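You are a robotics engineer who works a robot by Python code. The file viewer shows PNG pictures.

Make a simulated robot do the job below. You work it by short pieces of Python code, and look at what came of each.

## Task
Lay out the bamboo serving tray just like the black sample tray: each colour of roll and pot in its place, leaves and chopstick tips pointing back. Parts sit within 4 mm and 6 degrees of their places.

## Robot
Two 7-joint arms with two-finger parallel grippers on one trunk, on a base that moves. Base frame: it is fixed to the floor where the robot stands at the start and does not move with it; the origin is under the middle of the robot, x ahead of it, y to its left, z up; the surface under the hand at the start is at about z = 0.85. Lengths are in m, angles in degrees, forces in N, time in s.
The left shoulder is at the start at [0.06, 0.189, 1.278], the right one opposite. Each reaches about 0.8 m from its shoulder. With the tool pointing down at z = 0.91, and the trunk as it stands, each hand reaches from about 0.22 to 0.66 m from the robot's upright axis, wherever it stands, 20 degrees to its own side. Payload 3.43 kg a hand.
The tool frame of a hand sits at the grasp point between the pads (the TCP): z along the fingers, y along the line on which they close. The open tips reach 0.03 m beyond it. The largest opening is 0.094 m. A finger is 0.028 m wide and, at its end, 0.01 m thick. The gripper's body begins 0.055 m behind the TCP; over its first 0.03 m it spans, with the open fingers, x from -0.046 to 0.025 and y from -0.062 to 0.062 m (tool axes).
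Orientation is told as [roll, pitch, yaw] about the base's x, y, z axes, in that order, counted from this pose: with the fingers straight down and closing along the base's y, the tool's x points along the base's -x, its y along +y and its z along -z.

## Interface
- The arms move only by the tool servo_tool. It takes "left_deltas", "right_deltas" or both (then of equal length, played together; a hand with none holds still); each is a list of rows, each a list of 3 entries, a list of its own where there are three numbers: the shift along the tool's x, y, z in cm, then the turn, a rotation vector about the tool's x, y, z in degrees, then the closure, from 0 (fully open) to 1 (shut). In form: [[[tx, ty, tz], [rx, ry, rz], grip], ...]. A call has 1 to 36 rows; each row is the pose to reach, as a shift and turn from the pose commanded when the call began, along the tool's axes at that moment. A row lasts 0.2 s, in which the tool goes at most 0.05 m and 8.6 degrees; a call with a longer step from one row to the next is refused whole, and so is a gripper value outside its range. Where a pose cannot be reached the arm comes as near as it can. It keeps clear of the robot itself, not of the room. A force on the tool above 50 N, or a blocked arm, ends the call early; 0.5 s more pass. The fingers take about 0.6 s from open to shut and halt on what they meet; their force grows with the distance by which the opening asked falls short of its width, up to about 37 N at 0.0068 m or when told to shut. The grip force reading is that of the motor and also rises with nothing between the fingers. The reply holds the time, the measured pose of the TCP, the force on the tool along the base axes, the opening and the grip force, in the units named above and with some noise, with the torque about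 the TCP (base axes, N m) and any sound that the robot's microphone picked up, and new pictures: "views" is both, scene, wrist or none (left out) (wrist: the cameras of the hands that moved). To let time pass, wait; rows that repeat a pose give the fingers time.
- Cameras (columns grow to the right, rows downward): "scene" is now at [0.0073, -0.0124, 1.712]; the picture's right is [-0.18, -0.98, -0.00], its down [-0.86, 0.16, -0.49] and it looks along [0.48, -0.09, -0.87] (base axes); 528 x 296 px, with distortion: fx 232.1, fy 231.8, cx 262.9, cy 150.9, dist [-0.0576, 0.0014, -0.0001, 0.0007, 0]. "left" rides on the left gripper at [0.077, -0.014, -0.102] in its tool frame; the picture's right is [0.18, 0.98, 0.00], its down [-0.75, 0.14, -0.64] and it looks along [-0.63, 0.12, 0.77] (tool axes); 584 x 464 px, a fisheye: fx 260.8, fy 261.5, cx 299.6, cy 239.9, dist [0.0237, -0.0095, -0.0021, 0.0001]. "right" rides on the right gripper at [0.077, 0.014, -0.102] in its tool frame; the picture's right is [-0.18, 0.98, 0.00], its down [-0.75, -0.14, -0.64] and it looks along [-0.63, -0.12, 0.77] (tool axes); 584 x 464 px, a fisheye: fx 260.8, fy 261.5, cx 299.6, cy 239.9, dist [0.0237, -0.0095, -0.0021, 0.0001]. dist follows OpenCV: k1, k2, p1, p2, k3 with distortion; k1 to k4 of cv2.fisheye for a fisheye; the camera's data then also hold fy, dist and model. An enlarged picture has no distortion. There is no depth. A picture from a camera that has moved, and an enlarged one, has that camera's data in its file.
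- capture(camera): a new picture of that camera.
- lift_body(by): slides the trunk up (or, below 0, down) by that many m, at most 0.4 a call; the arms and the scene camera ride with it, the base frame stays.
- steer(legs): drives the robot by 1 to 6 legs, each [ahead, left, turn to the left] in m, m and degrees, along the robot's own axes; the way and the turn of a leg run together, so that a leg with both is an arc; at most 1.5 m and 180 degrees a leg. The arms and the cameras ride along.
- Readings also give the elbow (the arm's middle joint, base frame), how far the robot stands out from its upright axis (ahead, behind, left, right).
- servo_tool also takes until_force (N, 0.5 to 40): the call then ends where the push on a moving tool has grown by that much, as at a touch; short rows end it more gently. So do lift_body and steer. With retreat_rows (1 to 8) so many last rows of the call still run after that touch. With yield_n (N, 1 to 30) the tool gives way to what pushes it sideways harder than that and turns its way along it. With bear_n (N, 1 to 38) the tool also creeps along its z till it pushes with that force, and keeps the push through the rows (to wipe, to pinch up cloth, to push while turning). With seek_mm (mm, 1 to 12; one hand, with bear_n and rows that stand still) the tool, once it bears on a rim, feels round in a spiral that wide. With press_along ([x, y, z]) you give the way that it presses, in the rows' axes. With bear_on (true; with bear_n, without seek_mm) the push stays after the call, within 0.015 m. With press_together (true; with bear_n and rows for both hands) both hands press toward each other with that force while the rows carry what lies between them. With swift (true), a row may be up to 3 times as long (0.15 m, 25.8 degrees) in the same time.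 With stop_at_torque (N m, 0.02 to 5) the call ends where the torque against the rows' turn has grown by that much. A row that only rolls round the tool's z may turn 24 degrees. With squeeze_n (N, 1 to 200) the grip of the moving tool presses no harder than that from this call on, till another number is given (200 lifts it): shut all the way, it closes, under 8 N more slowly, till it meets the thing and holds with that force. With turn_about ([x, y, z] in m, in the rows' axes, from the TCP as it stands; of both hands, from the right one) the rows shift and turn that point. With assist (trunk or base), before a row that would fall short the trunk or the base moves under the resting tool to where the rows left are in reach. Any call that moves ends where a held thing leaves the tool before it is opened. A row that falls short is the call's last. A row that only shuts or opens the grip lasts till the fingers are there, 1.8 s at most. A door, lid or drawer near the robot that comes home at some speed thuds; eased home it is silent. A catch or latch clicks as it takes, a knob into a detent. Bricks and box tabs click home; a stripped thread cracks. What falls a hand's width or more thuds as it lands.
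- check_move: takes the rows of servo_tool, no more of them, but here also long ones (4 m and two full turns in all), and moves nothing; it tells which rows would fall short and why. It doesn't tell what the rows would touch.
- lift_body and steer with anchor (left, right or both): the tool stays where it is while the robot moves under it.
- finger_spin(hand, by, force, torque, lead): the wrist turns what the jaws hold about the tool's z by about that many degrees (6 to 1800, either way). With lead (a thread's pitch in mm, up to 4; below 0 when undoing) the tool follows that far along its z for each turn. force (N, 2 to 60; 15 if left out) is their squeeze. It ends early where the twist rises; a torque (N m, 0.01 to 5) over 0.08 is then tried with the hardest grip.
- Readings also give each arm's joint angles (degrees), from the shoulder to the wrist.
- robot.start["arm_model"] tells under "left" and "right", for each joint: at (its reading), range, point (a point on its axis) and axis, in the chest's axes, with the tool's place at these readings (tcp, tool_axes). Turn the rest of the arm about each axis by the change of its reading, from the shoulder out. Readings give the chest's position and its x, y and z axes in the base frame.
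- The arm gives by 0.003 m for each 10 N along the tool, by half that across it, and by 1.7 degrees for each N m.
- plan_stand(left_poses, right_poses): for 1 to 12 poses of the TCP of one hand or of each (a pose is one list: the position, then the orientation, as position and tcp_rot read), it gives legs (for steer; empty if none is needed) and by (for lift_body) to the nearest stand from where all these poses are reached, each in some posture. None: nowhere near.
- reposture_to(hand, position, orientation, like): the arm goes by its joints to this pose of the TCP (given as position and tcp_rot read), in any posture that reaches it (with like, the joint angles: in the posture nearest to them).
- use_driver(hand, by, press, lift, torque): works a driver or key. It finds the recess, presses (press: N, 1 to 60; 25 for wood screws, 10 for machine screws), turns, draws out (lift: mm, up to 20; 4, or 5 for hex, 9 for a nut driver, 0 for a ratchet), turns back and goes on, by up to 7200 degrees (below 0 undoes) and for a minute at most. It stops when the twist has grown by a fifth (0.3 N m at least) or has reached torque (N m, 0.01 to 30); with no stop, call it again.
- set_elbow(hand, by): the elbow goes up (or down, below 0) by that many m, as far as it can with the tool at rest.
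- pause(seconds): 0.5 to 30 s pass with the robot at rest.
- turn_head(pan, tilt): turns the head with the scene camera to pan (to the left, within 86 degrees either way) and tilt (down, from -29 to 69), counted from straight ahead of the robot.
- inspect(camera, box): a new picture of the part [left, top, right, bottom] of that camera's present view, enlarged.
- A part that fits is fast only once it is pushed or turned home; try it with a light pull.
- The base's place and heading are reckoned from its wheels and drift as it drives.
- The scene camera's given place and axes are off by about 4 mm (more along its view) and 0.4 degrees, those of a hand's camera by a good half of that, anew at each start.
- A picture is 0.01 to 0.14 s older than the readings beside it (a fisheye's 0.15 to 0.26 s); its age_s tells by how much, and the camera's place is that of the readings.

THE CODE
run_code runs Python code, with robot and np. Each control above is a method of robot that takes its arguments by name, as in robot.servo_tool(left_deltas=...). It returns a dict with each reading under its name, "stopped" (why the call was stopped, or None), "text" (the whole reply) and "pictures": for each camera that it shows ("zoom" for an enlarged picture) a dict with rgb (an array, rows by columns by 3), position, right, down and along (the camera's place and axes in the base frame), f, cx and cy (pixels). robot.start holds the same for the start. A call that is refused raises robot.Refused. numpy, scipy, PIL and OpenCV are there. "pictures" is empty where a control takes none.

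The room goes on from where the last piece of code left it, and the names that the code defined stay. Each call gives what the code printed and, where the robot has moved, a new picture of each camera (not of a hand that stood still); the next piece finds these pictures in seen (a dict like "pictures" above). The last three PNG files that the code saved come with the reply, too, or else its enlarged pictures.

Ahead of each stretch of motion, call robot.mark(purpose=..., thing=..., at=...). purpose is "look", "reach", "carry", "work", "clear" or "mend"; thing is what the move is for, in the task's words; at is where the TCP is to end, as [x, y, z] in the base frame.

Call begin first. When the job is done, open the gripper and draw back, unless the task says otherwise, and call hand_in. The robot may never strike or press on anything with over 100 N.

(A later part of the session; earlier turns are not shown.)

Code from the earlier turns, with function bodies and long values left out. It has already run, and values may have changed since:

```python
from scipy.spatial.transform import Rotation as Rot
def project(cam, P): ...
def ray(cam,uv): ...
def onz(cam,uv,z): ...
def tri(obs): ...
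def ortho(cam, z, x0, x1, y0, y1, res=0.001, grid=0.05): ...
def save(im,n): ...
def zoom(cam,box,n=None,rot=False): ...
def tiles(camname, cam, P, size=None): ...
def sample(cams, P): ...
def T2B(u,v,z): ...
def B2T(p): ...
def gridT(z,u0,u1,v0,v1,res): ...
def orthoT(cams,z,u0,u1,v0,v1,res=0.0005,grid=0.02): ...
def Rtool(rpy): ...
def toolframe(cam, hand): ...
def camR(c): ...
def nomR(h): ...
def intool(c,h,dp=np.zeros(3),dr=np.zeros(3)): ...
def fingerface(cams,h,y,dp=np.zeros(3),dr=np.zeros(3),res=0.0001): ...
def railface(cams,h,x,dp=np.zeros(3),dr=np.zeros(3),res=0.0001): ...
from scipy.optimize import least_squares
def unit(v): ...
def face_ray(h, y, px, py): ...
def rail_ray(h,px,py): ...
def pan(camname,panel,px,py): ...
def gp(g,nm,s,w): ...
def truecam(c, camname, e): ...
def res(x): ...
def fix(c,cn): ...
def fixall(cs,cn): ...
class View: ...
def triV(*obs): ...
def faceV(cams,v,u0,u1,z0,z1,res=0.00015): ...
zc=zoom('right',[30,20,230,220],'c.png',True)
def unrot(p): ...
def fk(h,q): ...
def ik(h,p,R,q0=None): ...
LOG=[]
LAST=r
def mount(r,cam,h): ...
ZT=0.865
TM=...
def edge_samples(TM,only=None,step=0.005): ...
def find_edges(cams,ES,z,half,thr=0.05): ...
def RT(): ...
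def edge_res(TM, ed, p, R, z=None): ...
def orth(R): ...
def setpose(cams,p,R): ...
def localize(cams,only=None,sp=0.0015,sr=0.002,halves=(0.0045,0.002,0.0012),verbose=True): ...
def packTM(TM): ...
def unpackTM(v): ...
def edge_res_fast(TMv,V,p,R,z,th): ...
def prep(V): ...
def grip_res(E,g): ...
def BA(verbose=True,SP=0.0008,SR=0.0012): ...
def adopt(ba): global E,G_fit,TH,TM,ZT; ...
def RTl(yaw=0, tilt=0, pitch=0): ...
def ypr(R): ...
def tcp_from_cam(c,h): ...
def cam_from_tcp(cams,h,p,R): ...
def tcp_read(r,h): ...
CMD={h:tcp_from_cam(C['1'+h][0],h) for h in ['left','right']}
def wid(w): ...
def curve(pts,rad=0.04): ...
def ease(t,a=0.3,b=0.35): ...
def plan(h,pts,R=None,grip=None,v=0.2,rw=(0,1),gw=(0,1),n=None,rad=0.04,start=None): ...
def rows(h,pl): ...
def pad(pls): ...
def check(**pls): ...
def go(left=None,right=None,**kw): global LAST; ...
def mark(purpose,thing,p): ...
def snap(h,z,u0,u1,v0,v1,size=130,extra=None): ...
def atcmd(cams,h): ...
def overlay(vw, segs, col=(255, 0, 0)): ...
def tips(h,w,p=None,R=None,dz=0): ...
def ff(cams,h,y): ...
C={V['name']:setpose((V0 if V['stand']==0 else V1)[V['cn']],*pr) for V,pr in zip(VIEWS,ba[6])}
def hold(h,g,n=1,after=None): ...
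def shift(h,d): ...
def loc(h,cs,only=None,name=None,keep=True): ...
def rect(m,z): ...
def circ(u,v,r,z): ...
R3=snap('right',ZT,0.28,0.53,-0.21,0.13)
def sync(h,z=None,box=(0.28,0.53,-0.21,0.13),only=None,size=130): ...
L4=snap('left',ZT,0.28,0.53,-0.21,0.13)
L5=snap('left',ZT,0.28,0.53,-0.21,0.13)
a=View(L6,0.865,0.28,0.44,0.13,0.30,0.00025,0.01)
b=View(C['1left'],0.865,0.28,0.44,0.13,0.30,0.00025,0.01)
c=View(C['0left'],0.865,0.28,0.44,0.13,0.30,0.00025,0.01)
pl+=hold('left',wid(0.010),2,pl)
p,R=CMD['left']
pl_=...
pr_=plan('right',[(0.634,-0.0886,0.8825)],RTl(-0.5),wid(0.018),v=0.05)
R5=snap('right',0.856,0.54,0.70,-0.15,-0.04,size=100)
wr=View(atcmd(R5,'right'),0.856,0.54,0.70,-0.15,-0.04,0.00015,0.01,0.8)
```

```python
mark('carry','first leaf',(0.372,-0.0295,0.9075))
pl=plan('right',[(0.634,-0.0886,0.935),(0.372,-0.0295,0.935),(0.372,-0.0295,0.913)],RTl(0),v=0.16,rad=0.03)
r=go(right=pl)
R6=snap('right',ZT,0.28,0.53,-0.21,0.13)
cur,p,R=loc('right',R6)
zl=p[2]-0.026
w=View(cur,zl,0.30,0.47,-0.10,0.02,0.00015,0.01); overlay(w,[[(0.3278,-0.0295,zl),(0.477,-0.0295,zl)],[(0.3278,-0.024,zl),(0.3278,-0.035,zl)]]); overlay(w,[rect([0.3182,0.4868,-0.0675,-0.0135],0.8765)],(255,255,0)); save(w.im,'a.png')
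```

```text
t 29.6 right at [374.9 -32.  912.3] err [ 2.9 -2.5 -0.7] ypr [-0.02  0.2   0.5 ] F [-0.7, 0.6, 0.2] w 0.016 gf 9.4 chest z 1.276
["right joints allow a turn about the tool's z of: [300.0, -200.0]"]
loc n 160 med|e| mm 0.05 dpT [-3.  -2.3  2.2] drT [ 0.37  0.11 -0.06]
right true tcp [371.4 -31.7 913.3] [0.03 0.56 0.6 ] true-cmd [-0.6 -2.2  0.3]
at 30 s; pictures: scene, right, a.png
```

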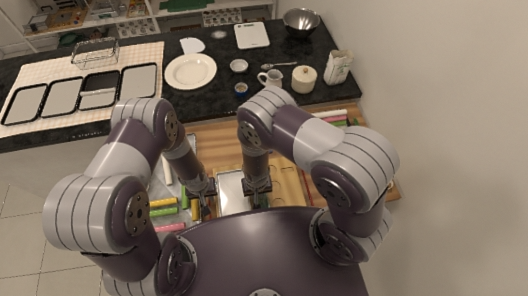

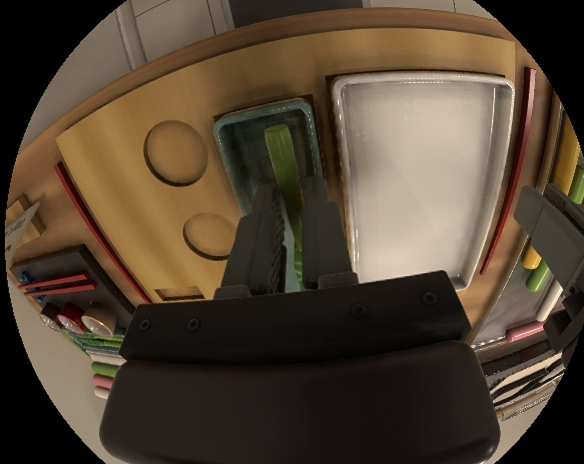

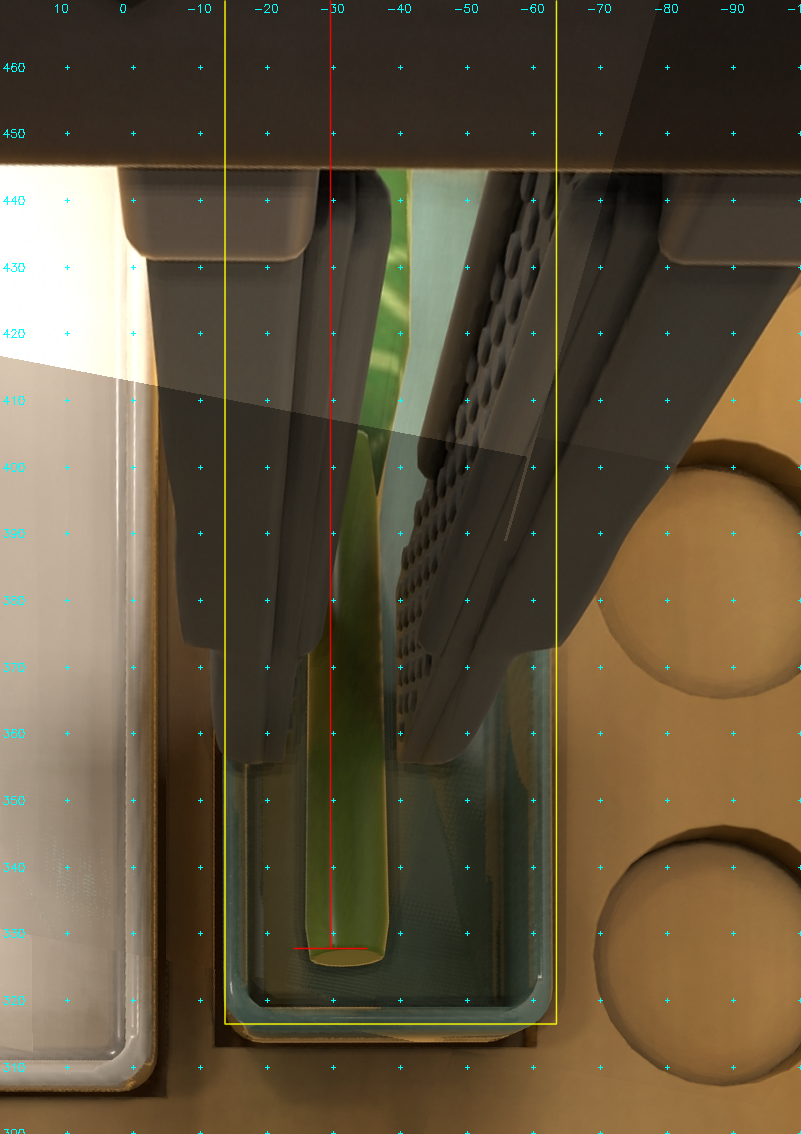

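```python
CMD['right']=(p,R)
pl=plan('right',[(p[0]+0.0012,p[1]+0.0022,0.9072)],RTl(-0.2),n=3)
r=go(right=pl,views='none')
mark('clear','first leaf',(p[0],p[1],0.95))
r=go(right=hold('right',wid(0.024),2))
R7=snap('right',ZT,0.28,0.53,-0.21,0.13)
cur,p,R=loc('right',R7)
zl=0.868
w=View(cur,zl,0.30,0.47,-0.10,0.02,0.00015,0.01); overlay(w,[[(0.3278,-0.0295,zl),(0.477,-0.0295,zl)],[(0.3278,-0.024,zl),(0.3278,-0.035,zl)]]); overlay(w,[rect([0.3182,0.4868,-0.0675,-0.0135],0.8765)],(255,255,0)); save(w.im,'a.png')
```

```text
t 30.5 right at [375.7 -29.7 905.6] err [ 3.2 -0.2 -1.6] ypr [-0.11  0.   -0.2 ] F [-0.6, -0.9, -0.2] w 0.016 gf 9.2 chest z 1.276
["right joints allow a turn about the tool's z of: [300.0, -200.0]"]
t 31.3 right at [376.9 -29.4 907.4] err [4.3 0.1 0.2] ypr [-0.11  0.   -0.2 ] F [-0.1, -0.4, 0.7] w 0.0238 gf 0.0 chest z 1.276
["right joints allow a turn about the tool's z of: [300.0, -200.0]"]
loc n 202 med|e| mm 0.05 dpT [-3.1 -1.3  0.7] drT [ 0.06 -0.07 -0.01]
right true tcp [372.8 -28.6 908.6] [ 0.06 -0.1  -0.32] true-cmd [0.2 0.9 1.4]
at 31 s; pictures: scene, right, a.png
```

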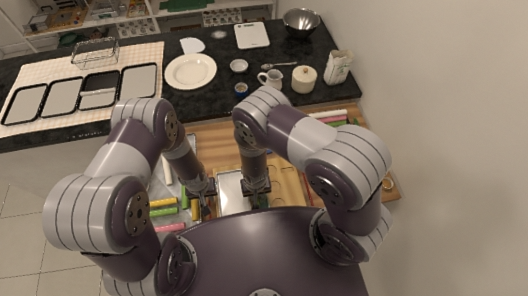

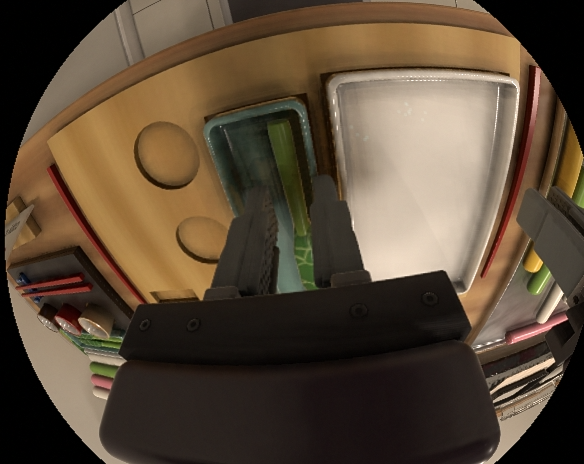

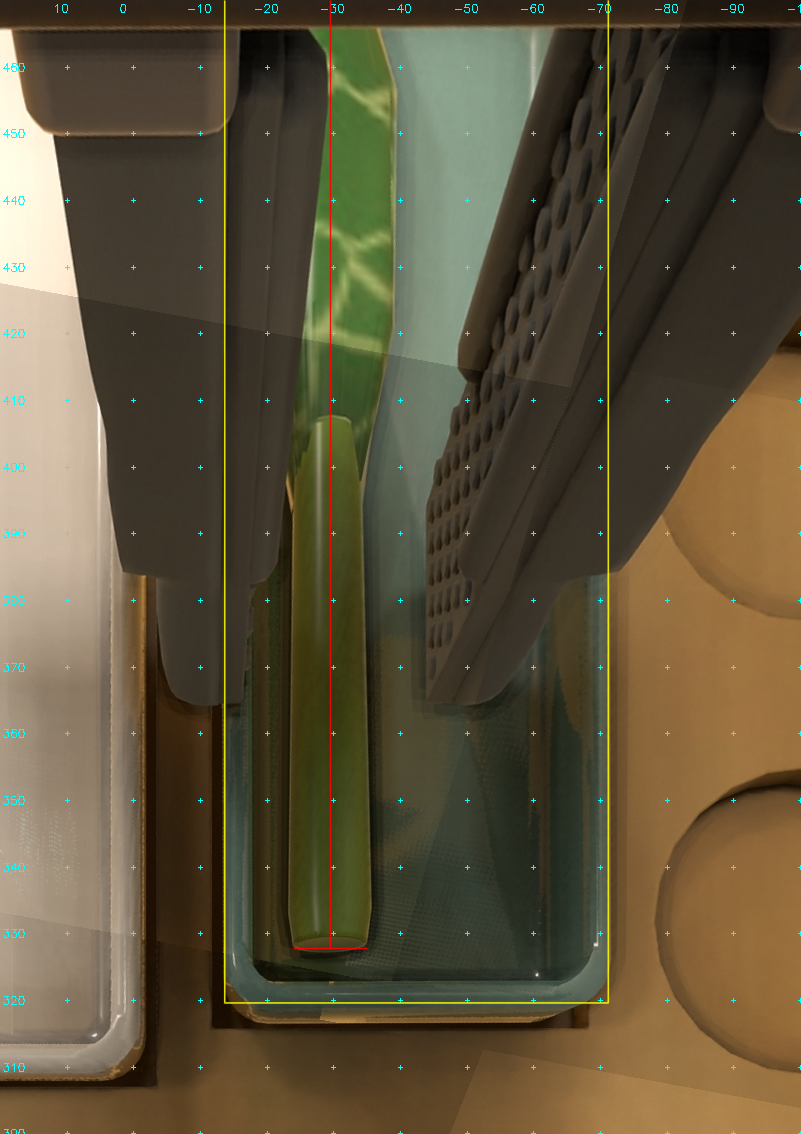

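```python
CMD['right']=(p,R)
print(ypr(RTl(-4,-5)), RTl(-4,-5)[:,2])
pl=plan('right',[(p[0],p[1],0.965),(0.564,-0.525,0.965),(0.564,-0.527,0.918)],RTl(-4,-5),wid(0.023),v=0.22,rw=(0.1,0.85),rad=0.04)
check(right=pl)
```

```text
[-4. -5.  0.] [-0.0061 -0.0869 -0.9962]
20 rows: right hand would fall short: row 12, 13, 14, 15, 16, 17, 18, 19, 20 (row 12: joint 7 at its end (1 is at the shoulder); short by 0.045 m and 1.0 degrees; another posture of the arm reaches the last pose; with assist the robot looks for a place from which the rows are in reach)
at 31 s; pictures: scene
```

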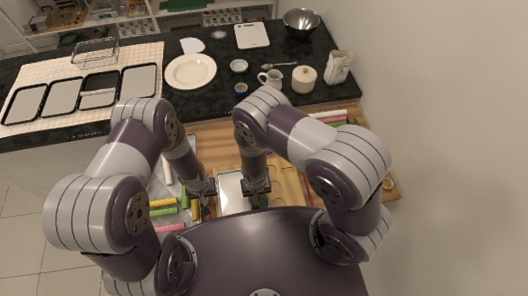

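```python
for L in LOG[1:]: print(L['t'],L['left_joint angles'],L['right_joint angles'])
pl=plan('right',[(p[0],p[1],0.965),(0.564,-0.525,0.965),(0.564,-0.527,0.918)],RTl(-4,-5),wid(0.023),v=0.22,rw=(0.72,0.97),rad=0.04)
check(right=pl)
save(np.zeros((8,8,3),np.uint8),'a.png')
```

```text
5.8 [-3.5, 62.6, 17.6, 71.4, 0.5, 28.4, 3.6] [-19.6, 68.2, 17.3, 56.4, 0.2, 38.0, 19.3]
7.8 [-3.6, 62.6, 17.6, 71.4, 0.5, 28.4, 3.6] [-19.7, 73.9, 16.2, 52.0, -0.2, 37.9, 19.8]
10.9 [-3.6, 62.3, 19.5, 69.5, 0.5, 28.7, 3.6] [-30.6, 39.3, 43.7, 100.6, 1.8, -3.8, 28.3]
12.5 [-3.6, 62.3, 19.4, 69.5, 0.5, 28.7, 3.6] [-30.8, 41.8, 44.2, 98.6, 1.6, -4.7, 28.6]
13.2 [-3.6, 62.3, 19.4, 69.5, 0.5, 28.7, 3.6] [-30.6, 41.8, 44.1, 98.5, 1.4, -4.5, 28.7]
15.8 [-3.5, 67.4, 17.4, 67.1, 0.5, 28.1, 3.5] [-11.2, 64.5, 21.2, 60.5, 0.6, 34.0, 10.7]
17.0 [-3.6, 67.6, 17.3, 66.9, 0.5, 28.4, 3.5] [-11.2, 64.5, 21.3, 60.6, 0.6, 33.9, 10.7]
20.5 [-18.8, 22.8, 67.2, 89.7, 14.0, 0.5, 5.3] [-11.2, 64.5, 21.2, 60.5, 0.6, 33.9, 10.7]
22.4 [-17.9, 21.2, 75.5, 81.5, 15.7, 1.7, 2.7] [-11.2, 64.5, 21.2, 60.5, 0.6, 34.0, 10.7]
23.4 [-18.9, 26.1, 68.2, 86.5, 15.1, -0.8, 4.2] [-11.2, 64.6, 21.2, 60.5, 0.6, 34.0, 10.7]
24.8 [-11.5, 18.3, 72.7, 89.9, 10.1, -1.0, 1.3] [-11.2, 69.9, 20.5, 56.6, 0.4, 33.0, 10.9]
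25.5 [-11.5, 18.4, 72.6, 90.1, 10.1, -1.1, 1.2] [-11.3, 70.0, 20.5, 56.5, 0.4, 33.1, 11.0]
26.2 [-11.5, 18.4, 72.6, 90.1, 10.1, -1.1, 1.2] [-11.3, 70.0, 20.5, 56.5, 0.4, 33.1, 11.0]
29.6 [-11.4, 18.5, 72.4, 90.0, 10.1, -1.0, 1.2] [-35.1, 23.8, 66.1, 89.1, 16.3, 1.4, 18.3]
30.5 [-11.4, 18.6, 72.4, 90.0, 10.1, -1.0, 1.2] [-35.9, 27.2, 62.7, 90.7, 16.6, -0.9, 18.9]
31.3 [-11.4, 18.5, 72.4, 90.0, 10.1, -1.0, 1.2] [-36.0, 27.3, 62.4, 90.8, 16.6, -0.8, 18.9]
20 rows: every row is in reach
at 31 s; pictures: scene, a.png
```

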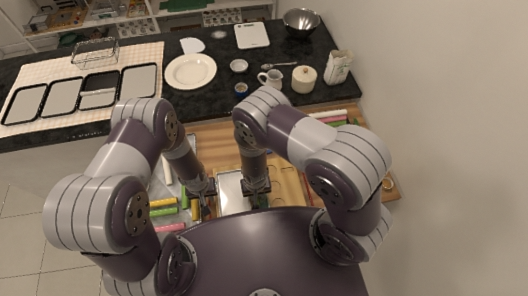

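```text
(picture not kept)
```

```python
mark('reach','second leaf',(0.564,-0.5295,0.8835))
r=go(right=pl); print(r['right_joint angles'])
R8=snap('right',0.856,0.40,0.69,-0.62,-0.26)
wr=View(atcmd(R8,'right'),0.856,0.48,0.69,-0.62,-0.44,0.0002,0.01); overlay(wr,tips('right',0.023,dz=0.856-0.888)); save(wr.im,'a.png')
zs=zoom('scene',[320,100,430,200],'b.png')
```

```text
t 36.5 right at [ 565.4 -528.9  917.7] err [ 1.4 -1.9 -0.3] ypr [-4.32 -5.   -0.1 ] F [0.1, 0.2, 0.8] w 0.0239 gf 0.0 chest z 1.2755
["right joints allow a turn about the tool's z of: [200.0, -140.0]"]
[38.5, 72.5, 14.1, 50.9, -6.3, 39.5, -29.9]
at 37 s; pictures: scene, right, a.png, b.png
```

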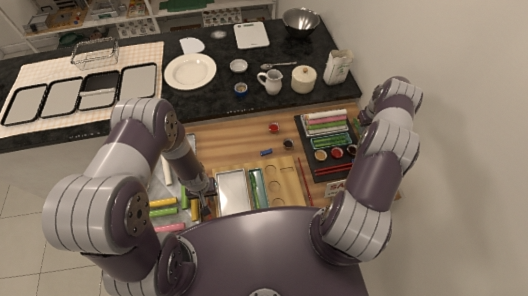

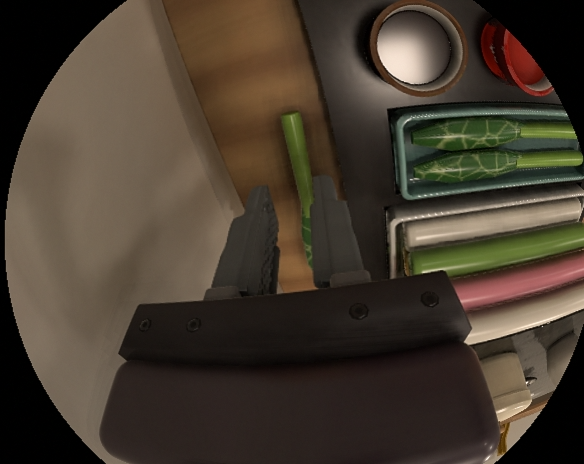

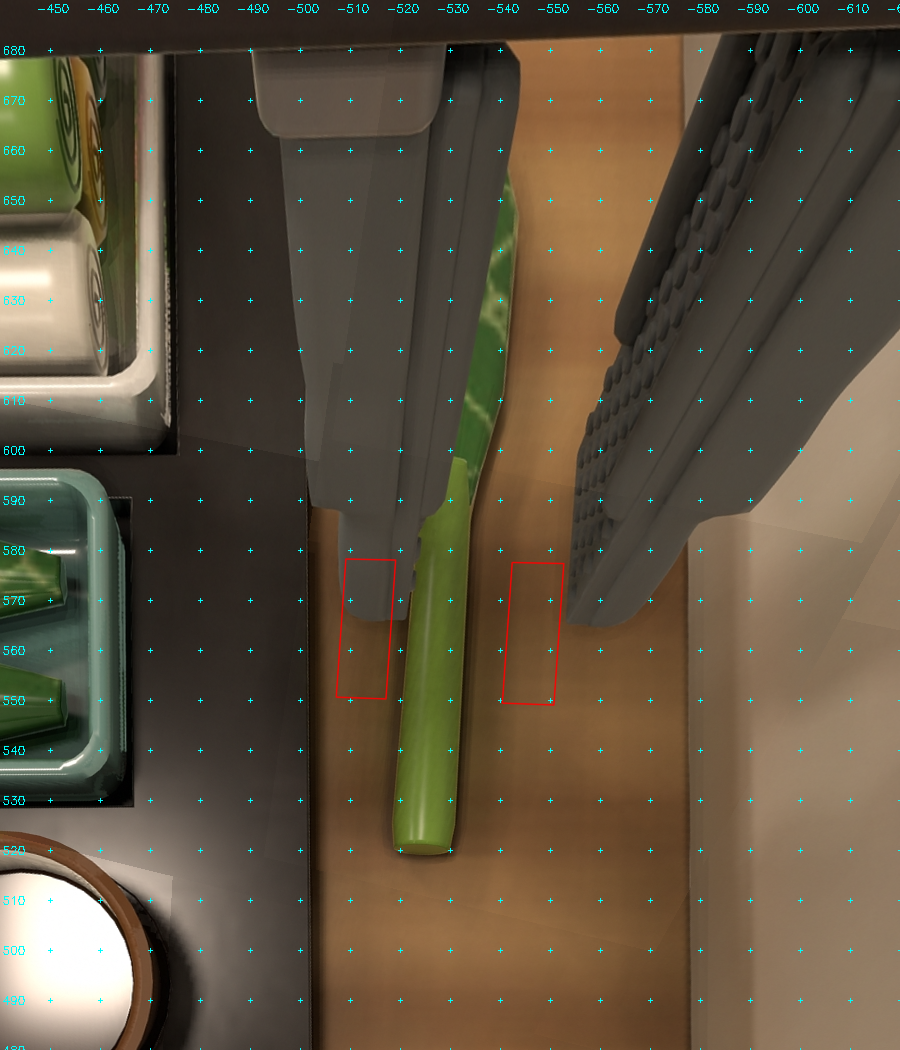

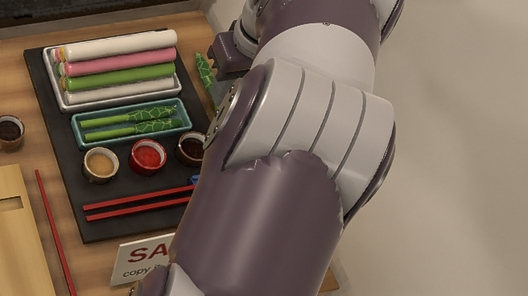

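```python
SS=snap('scene',0.87,0.27,0.74,-0.52,0.13,size=88)
curS,_=localize(fixall(SS,'scene'),only=['tray','c1','c2','c3','rest'],sp=0.002,sr=0.002)
ws=View(curS,0.8645,0.37,0.76,-0.53,-0.24,0.0003,0.01); save(ws.im,'a.png')
wr2=View(atcmd(R8,'right'),0.868,0.48,0.70,-0.51,-0.27,0.0002,0.01); save(wr2.im,'b.png')
```

```text
loc n 225 med|e| mm 0.11 dpT [-2.1 -0.6 -0.2] drT [ 0.02 -0.    0.05]
at 37 s; pictures: a.png, b.png
```

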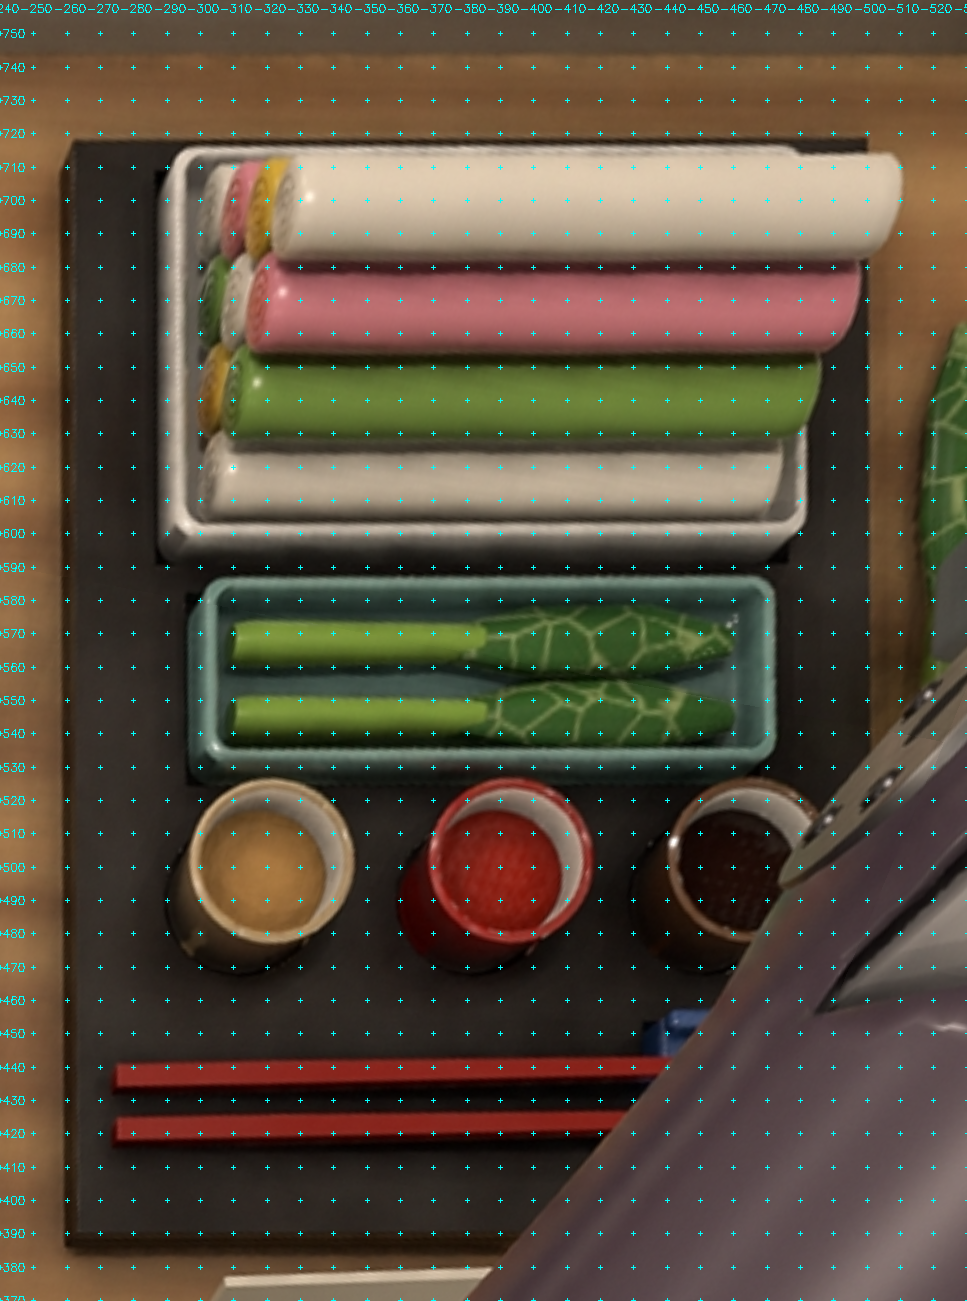

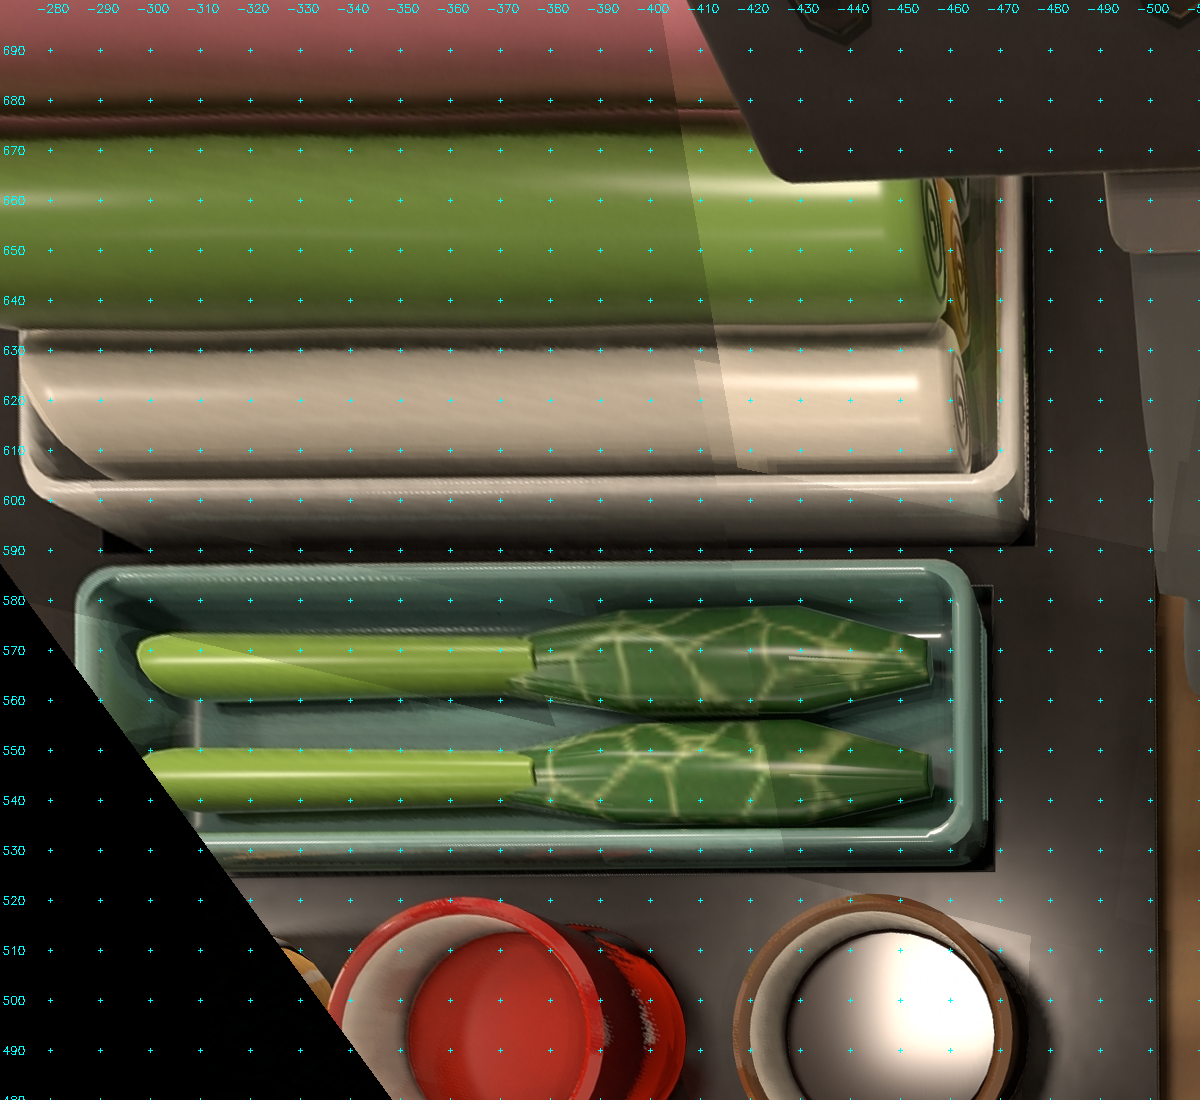

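```python
pl=plan('right',[(0.5647,-0.5245,0.90),(0.5647,-0.5255,0.8835)],RTl(-4,-5),wid(0.021),v=0.05,gw=(0,0.5))
pl+=hold('right',1.0,2,pl)
r=go(right=pl,squeeze_n=10,views='none'); print(r.get('right_mean force'))
assert not r['stopped'] and 0.009<r['right_gripper_width']<0.0195
mark('carry','second leaf',(0.3725,-0.0515,0.9075))
pl=plan('right',[(0.5647,-0.524,0.96),(0.3725,-0.0515,0.96),(0.3725,-0.0515,0.914)],RTl(0),v=0.2,rw=(0.08,0.35),rad=0.04)
check(right=pl)
r=go(right=pl)
R9=snap('right',ZT,0.28,0.53,-0.21,0.13)
cur,p,R=loc('right',R9)
zl=p[2]-0.0265
w=View(cur,zl,0.30,0.47,-0.11,0.01,0.00015,0.01); overlay(w,[[(0.3278,-0.0515,zl),(0.477,-0.0515,zl)],[(0.3278,-0.046,zl),(0.3278,-0.057,zl)]]); overlay(w,[rect([0.3182,0.4868,-0.0675,-0.0135],0.8765)],(255,255,0)); save(w.im,'a.png')
```

```text
t 38.8 right at [ 565.8 -524.6  883.7] err [1.1 0.9 0.2] ypr [-4.21 -4.8   0.  ] F [-0.2, -1.1, -0.7] w 0.0163 gf 9.6 chest z 1.2755
["right joints allow a turn about the tool's z of: [200.0, -140.0]"]
[-0.12, 0.18, -0.12]
22 rows: every row is in reach
t 44.3 right at [377.1 -51.5 911.7] err [ 4.6  0.  -2.3] ypr [-0.31 -0.2   0.1 ] F [-0.3, -0.1, 0.2] w 0.016 gf 8.3 chest z 1.2743
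["right joints allow a turn about the tool's z of: [300.0, -360.0]"]
loc n 190 med|e| mm 0.06 dpT [-2.4 -0.8  0.2] drT [0.59 0.26 0.  ]
right true tcp [372.6 -50.9 910.3] [-0.41  0.4   0.39] true-cmd [ 0.1  0.6 -3.7]
at 44 s; pictures: scene, right, a.png
```

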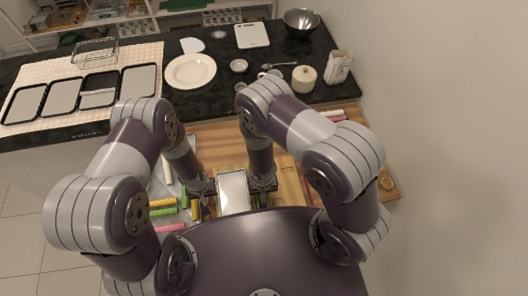

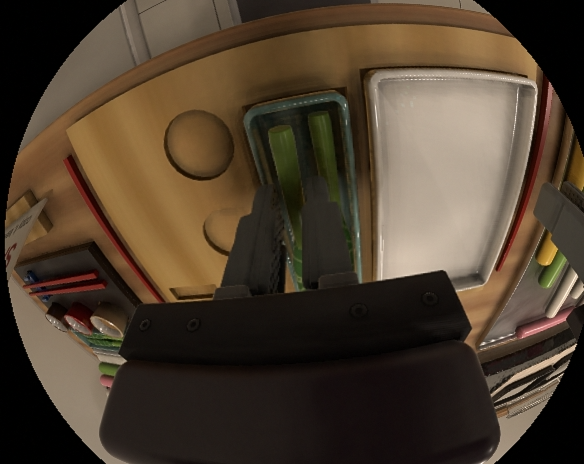

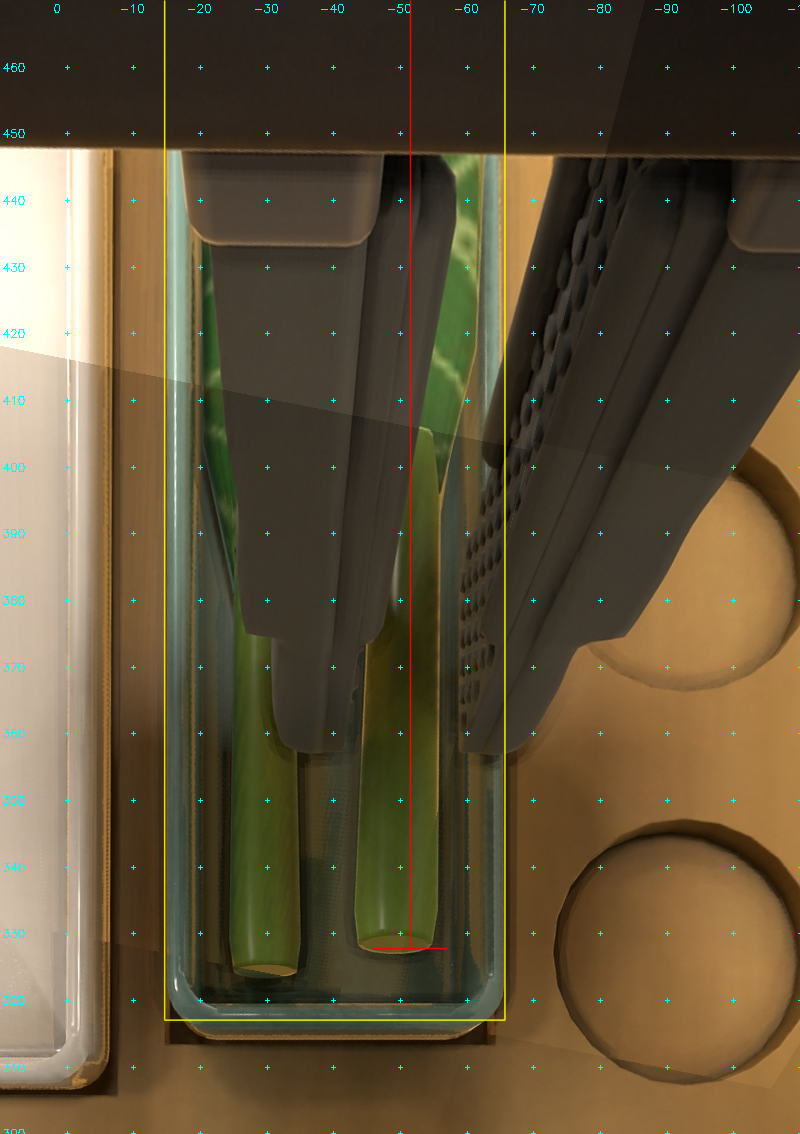

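```python
CMD['right']=(p,R)
pl=plan('right',[(p[0]-0.0005,p[1]-0.0006,0.9075)],RTl(0.9),n=2)
r=go(right=pl,views='none')
mark('clear','second leaf',(p[0],p[1],0.95))
r=go(right=hold('right',wid(0.024),2))
R7=snap('right',ZT,0.28,0.53,-0.21,0.13)
cur,p,R=loc('right',R7)
zl=0.868
w=View(cur,zl,0.30,0.47,-0.11,0.01,0.00015,0.01); overlay(w,[[(0.3278,vv,zl),(0.477,vv,zl)] for vv in (-0.0515,-0.0295)]+[[(0.3278,-0.024,zl),(0.3278,-0.057,zl)]]); save(w.im,'a.png')
CMD['right']=(p,R)
```

```text
t 44.9 right at [373.5 -52.8 909. ] err [ 1.4 -1.3  1.5] ypr [ 0.98 -0.4  -0.2 ] F [0.3, 0.1, -1.4] w 0.016 gf 8.4 chest z 1.2743
["right joints allow a turn about the tool's z of: [300.0, -200.0]"]
t 45.7 right at [373.1 -52.7 908.7] err [ 1.  -1.2  1.2] ypr [ 0.98 -0.4  -0.2 ] F [0.7, 0.1, -0.3] w 0.0242 gf 0.0 chest z 1.2743
["right joints allow a turn about the tool's z of: [300.0, -200.0]"]
loc n 256 med|e| mm 0.05 dpT [-3.1  0.1  0.6] drT [-0.  -0.2 -0.1]
right true tcp [371.9 -52.  909.9] [ 0.93 -0.42 -0.34] true-cmd [-0.2 -0.5  2.4]
at 46 s; pictures: scene, right, a.png
```

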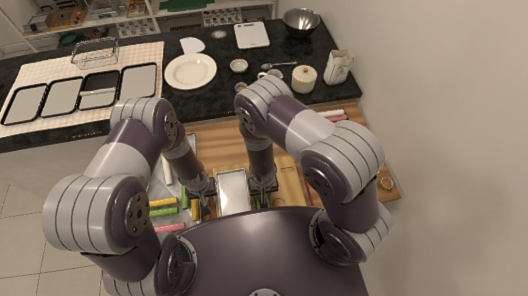

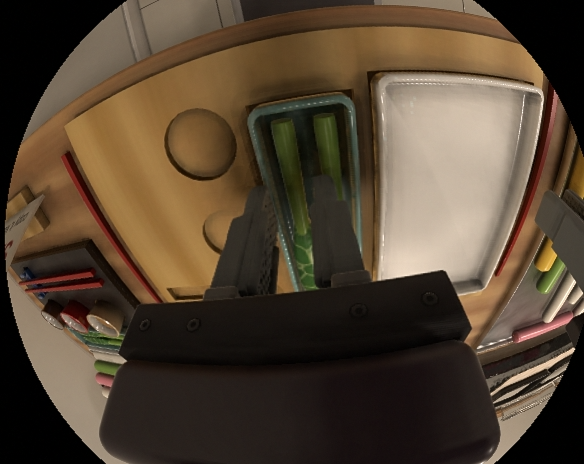

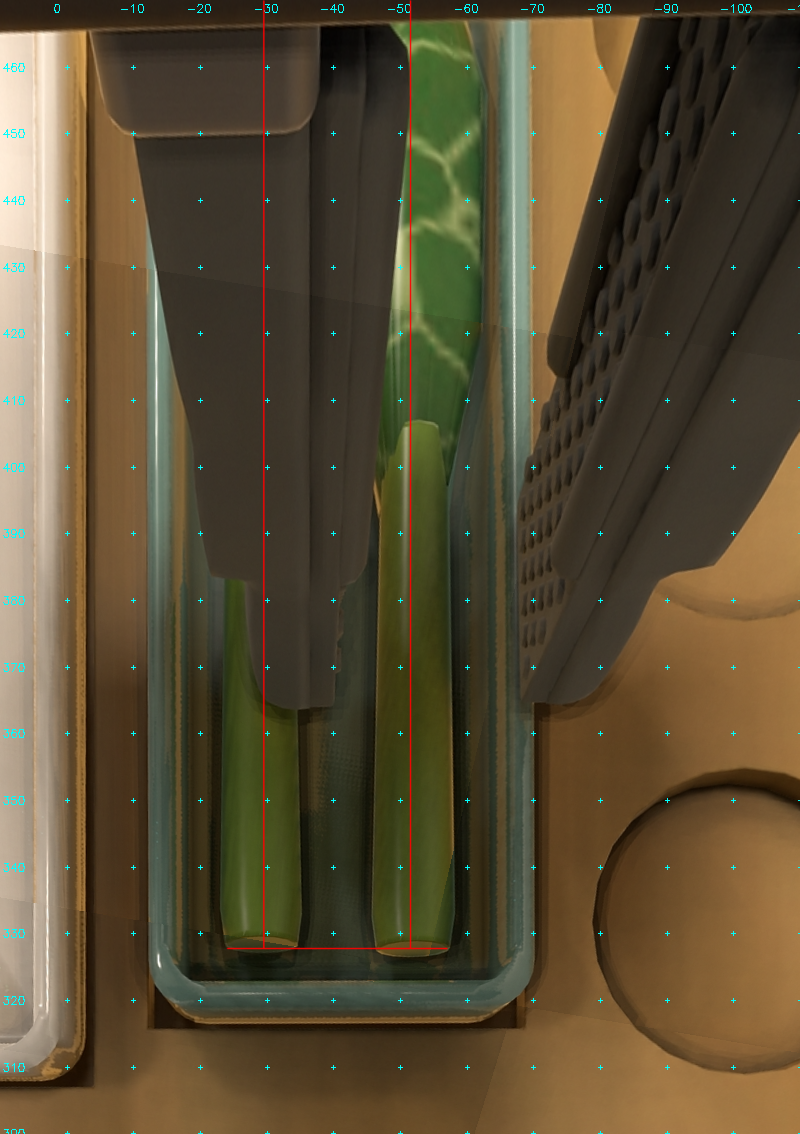

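```python
OFF=np.array([-0.0031,-0.0007,0.0007])
def localize2(cams,only=None,sp=0.001,sr=0.0012,halves=(0.003,0.0015,0.0012)):
    p0=cams[0]['position']+RT()@OFF; R0_=orth(camR(cams[0])); xx=np.zeros(6); cur=setpose(cams,p0,R0_)
    for half in halves:
        ed=find_edges(cur,edge_samples(TM,only),ZT,half)
        if len(ed)<10: print('few edges'); return cur,[]
        for it in range(4):
            e=edge_res(TM,ed,p0+xx[:3],Rot.from_rotvec(xx[3:]).as_matrix()@R0_)
            wt=1/np.sqrt(1+(e/(0.001 if half>0.002 else 0.0003))**2)
            f=lambda xx: np.r_[wt*edge_res(TM,ed,p0+xx[:3],Rot.from_rotvec(xx[3:]).as_matrix()@R0_)/0.0006,xx[:3]/sp,xx[3:]/sr]
            xx=least_squares(f,xx,x_scale=0.001).x
        cur=setpose(cams,p0+xx[:3],Rot.from_rotvec(xx[3:]).as_matrix()@R0_)
    e=edge_res(TM,ed,cur[0]['position'],camR(cur[0]))*1000
    print('loc n',len(ed),'med|e| %.2f'%np.median(abs(e)),'dp',np.round(B2T(xx[:3])*1000,1),'dr',np.round(np.degrees(B2T(xx[3:])),2),end=' | ')
    return cur,[a for a,b in zip(ed,e) if abs(b)<0.8]
def loc(h,cs,only=None):
    cur,ed=localize2(fixall(cs,h),only)
    p,R=tcp_from_cam(cur[0],h); print(h,'true tcp',np.round(p*1000,1),ypr(R),'true-cmd',np.round((p-CMD[h][0])*1000,1))
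    return cur,p,R
for cs in (R3,R6,R9,R7): loc('right',cs)
for cs in (L4,L5): loc('left',cs)
a=View(C['0right'],0.881,0.26,0.42,-0.62,-0.42,0.0003,0.01); b=View(C['1right'],0.881,0.26,0.42,-0.62,-0.42,0.0003,0.01)
c=View(curS,0.881,0.53,0.70,-0.24,-0.04,0.0003,0.01); d=View(C['1left'],0.881,0.53,0.70,-0.24,-0.04,0.0003,0.01)
save(np.vstack([np.hstack([a.im,b.im]),np.hstack([c.im,d.im])]),'a.png'); print(a.im.shape,c.im.shape)
```

```text
loc n 340 med|e| 0.05 dp [-0.2  0.7 -0.5] dr [ 0.02 -0.02 -0.02] | right true tcp [401.2 -40.5 911.1] [ 0.14 -0.07 -0.11] true-cmd [29.3 11.5  1.2]
loc n 161 med|e| 0.08 dp [-0.2  0.6  1.1] dr [-0.01  0.01 -0.04] | right true tcp [371.3 -30.1 913.1] [0.05 0.19 0.51] true-cmd [-0.6 21.8  3.2]
loc n 255 med|e| 0.08 dp [-0.1  1.4  1.6] dr [-0.06 -0.1   0.06] | right true tcp [372.5 -50.5 913.1] [-0.36 -0.25  0.02] true-cmd [0.6 1.5 3.2]
loc n 257 med|e| 0.09 dp [0.2 0.8 0.1] dr [-0.01 -0.11 -0.08] | right true tcp [372.  -51.9 909.9] [ 0.95 -0.43 -0.25] true-cmd [0.1 0.  0. ]
loc n 219 med|e| 0.14 dp [-0.2  0.6  1.5] dr [ 0.06 -0.05  0.1 ] | left true tcp [402.  110.3 915.3] [ 0.11 -0.07  0.3 ] true-cmd [  8.  -38.2   0.3]
loc n 202 med|e| 0.15 dp [-2.2 -0.2  0.5] dr [-0.05  0.04 -0.01] | left true tcp [402.3 113.4 898.4] [ 0.02 -0.45  0.02] true-cmd [  8.3 -35.1 -16.6]
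(534, 667, 3) (567, 667, 3)
at 46 s; pictures: a.png
```

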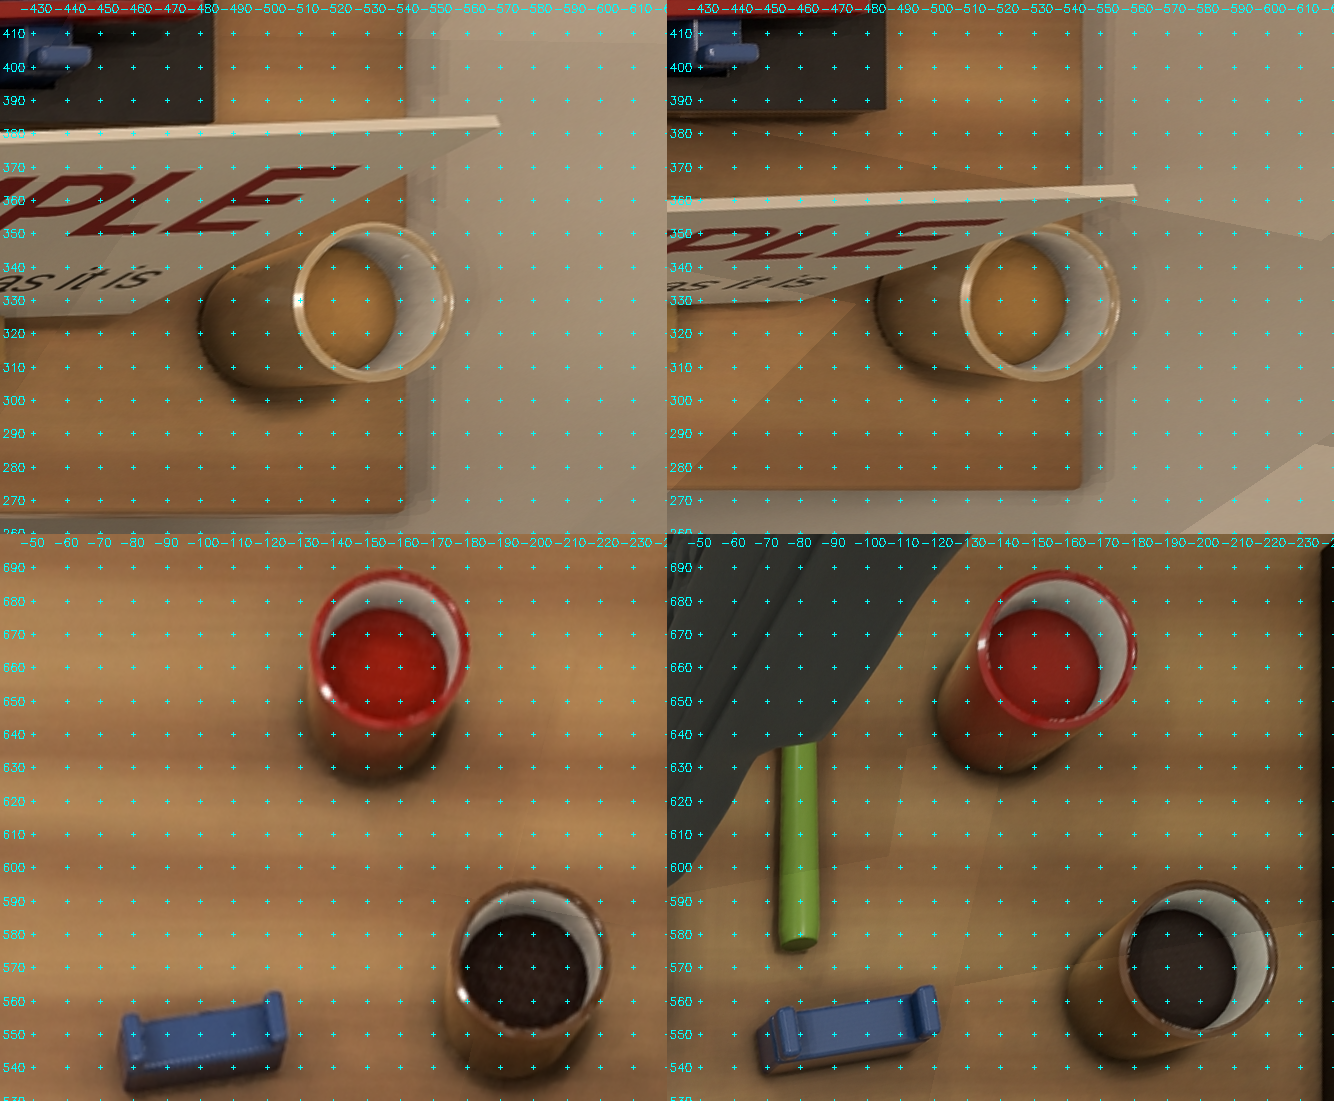

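```python
print('sign top right',triV((a,499,121),(b,469,190)))
pj=B2T(np.array([0.2992,-0.18,1.3155])); print(pj)
wa=View(C['0scene'],1.3155,pj[0]-0.1,pj[0]+0.1,pj[1]-0.1,pj[1]+0.1,0.0003,0.02); overlay(wa,[circ(pj[0],pj[1],0.05,1.3155),circ(pj[0],pj[1],0.06,1.3155)])
# left wrist as it stands now, seen from above
q=LAST['left_joint angles']; _,_,pts=fk('left',q); Rc=np.array(LAST['chest axes']); pw=B2T(Rc@pts[5]+np.array(LAST['chest position'])); print(pw)
q=[38.5,72.5,14.1,50.9,-6.3,39.5,-29.9]; _,_,pts=fk('right',q); pw2=B2T(Rc@pts[5]+np.array(LAST['chest position'])); print(pw2)
wb=View(curS+setpose([fix(zs,'scene')],curS[0]['position'],camR(curS[0])),pw2[2],pw2[0]-0.1,pw2[0]+0.1,pw2[1]-0.1,pw2[1]+0.1,0.0003,0.02); overlay(wb,[circ(pw2[0],pw2[1],0.05,pw2[2]),circ(pw2[0],pw2[1],0.06,pw2[2])])
save(np.hstack([wa.im[:666,:666],wb.im[:666,:666]]),'a.png')
wc=View(setpose([zc],C['0right'][0]['position'],camR(C['0right'][0])),0.0,-0.2,0.2,-0.75,-0.5,0.0005,0.02); wd=View(C['1right'],0.0,-0.2,0.2,-0.75,-0.5,0.0005,0.02)
save(np.hstack([wc.im,wd.im]),'b.png'); print(wc.o,wd.o)
```

```text
sign top right (array([ 354.8, -476.1,  949.6]), [np.float64(0.09), np.float64(0.09)])
[ 0.3248 -0.1282  1.3155]
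[0.3311 0.2396 1.1188]
[ 0.7116 -0.3202  1.1225]
[ 0.2461 -0.1244  1.2079] [ 0.3241 -0.1574  1.2076]
at 46 s; pictures: a.png, b.png
```

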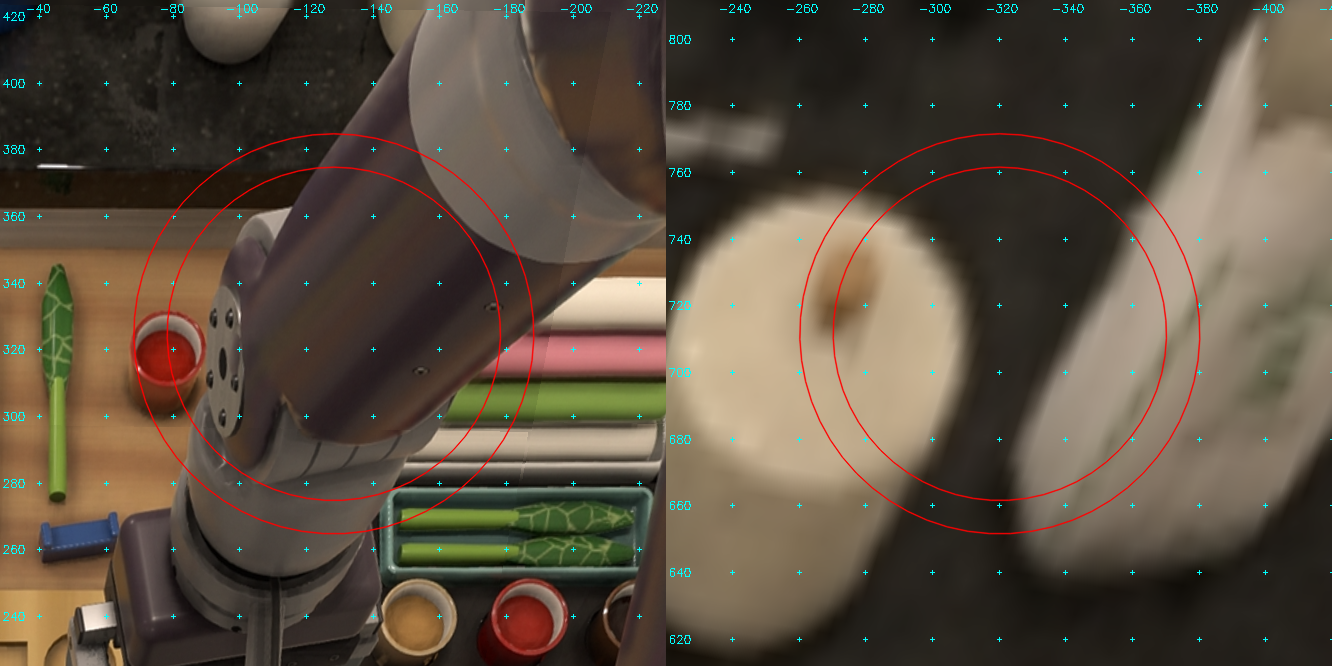

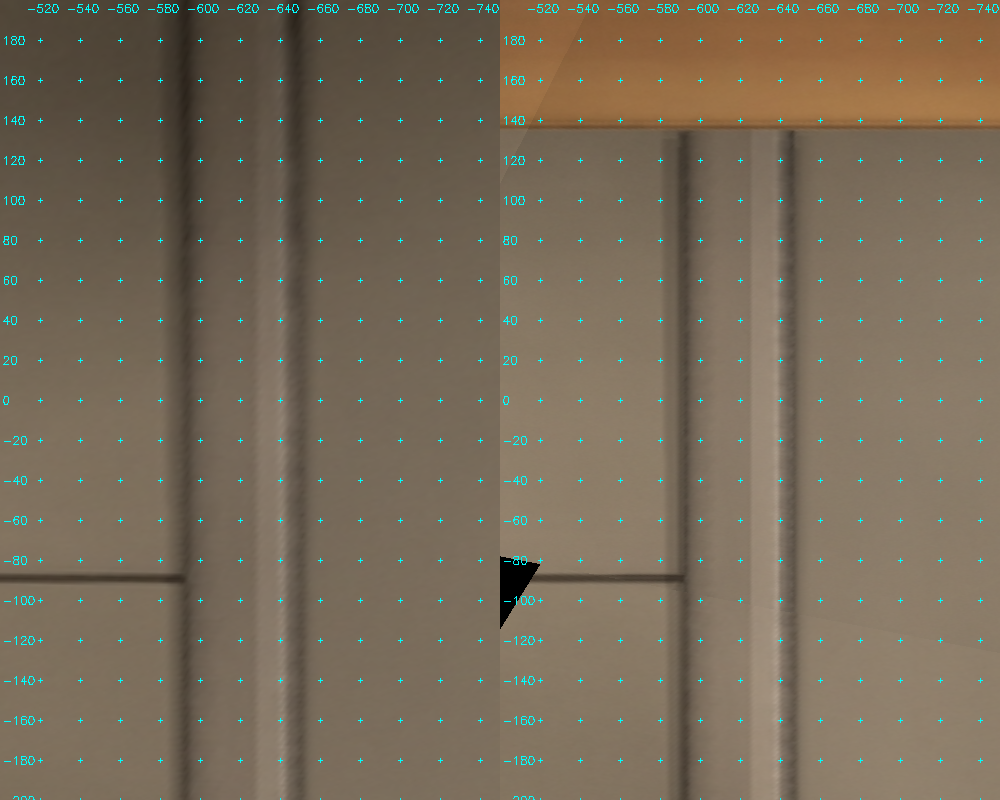

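```python
p,R=CMD['right']
pl=plan('right',[(p[0],p[1],0.97),(0.35,-0.25,1.02),(0.3297,-0.532,1.02),(0.3297,-0.532,0.93)],RTl(0),wid(0.058),v=0.22,gw=(0.15,0.6),rw=(0.1,0.5),rad=0.035)
check(right=pl)
mark('reach','tan sauce pot',(0.3297,-0.532,0.901))
r=go(right=pl,until_force=None) if False else go(right=pl)
print(r['right_joint angles'],B2T(np.array(r['right_elbow'])))
R10=snap('right',0.881,0.28,0.40,-0.60,-0.46)
wr=View(atcmd(R10,'right'),0.881,0.27,0.40,-0.60,-0.45,0.00015,0.01); overlay(wr,[circ(0.3297,-0.532,0.0235,0.881)]); save(wr.im,'a.png')
```

```text
20 rows: right hand would fall short: row 6, 7, 8, 9, 10, 11, 12, 13, 14, 15, 16, 17, 18, 19, 20 (row 6: the arm would meet the robot's body; short by 0.013 m and 0.0 degrees; another posture of the arm reaches the last pose; with assist the robot looks for a place from which the rows are in reach)
t 47.7 right at [ 365.  -135.9  990.4] err [ 35.3 396.1  60.4] ypr [ 1.08 -0.5  -0.1 ] F [-0.1, 0.2, 0.0] w 0.0315 gf 0.1 chest z 1.2743
["right hand out of reach, approached as far as the arm can: row 6 (row 6: the arm would meet the robot's body; short by 0.012 m and 0.0 degrees)", "right joints allow a turn about the tool's z of: [320.0, -180.0]"]
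[-13.4, 18.0, 44.7, 123.8, 5.0, -6.6, 7.0] [ 0.359  -0.1365  1.4701]
at 48 s; pictures: scene, right, a.png
```

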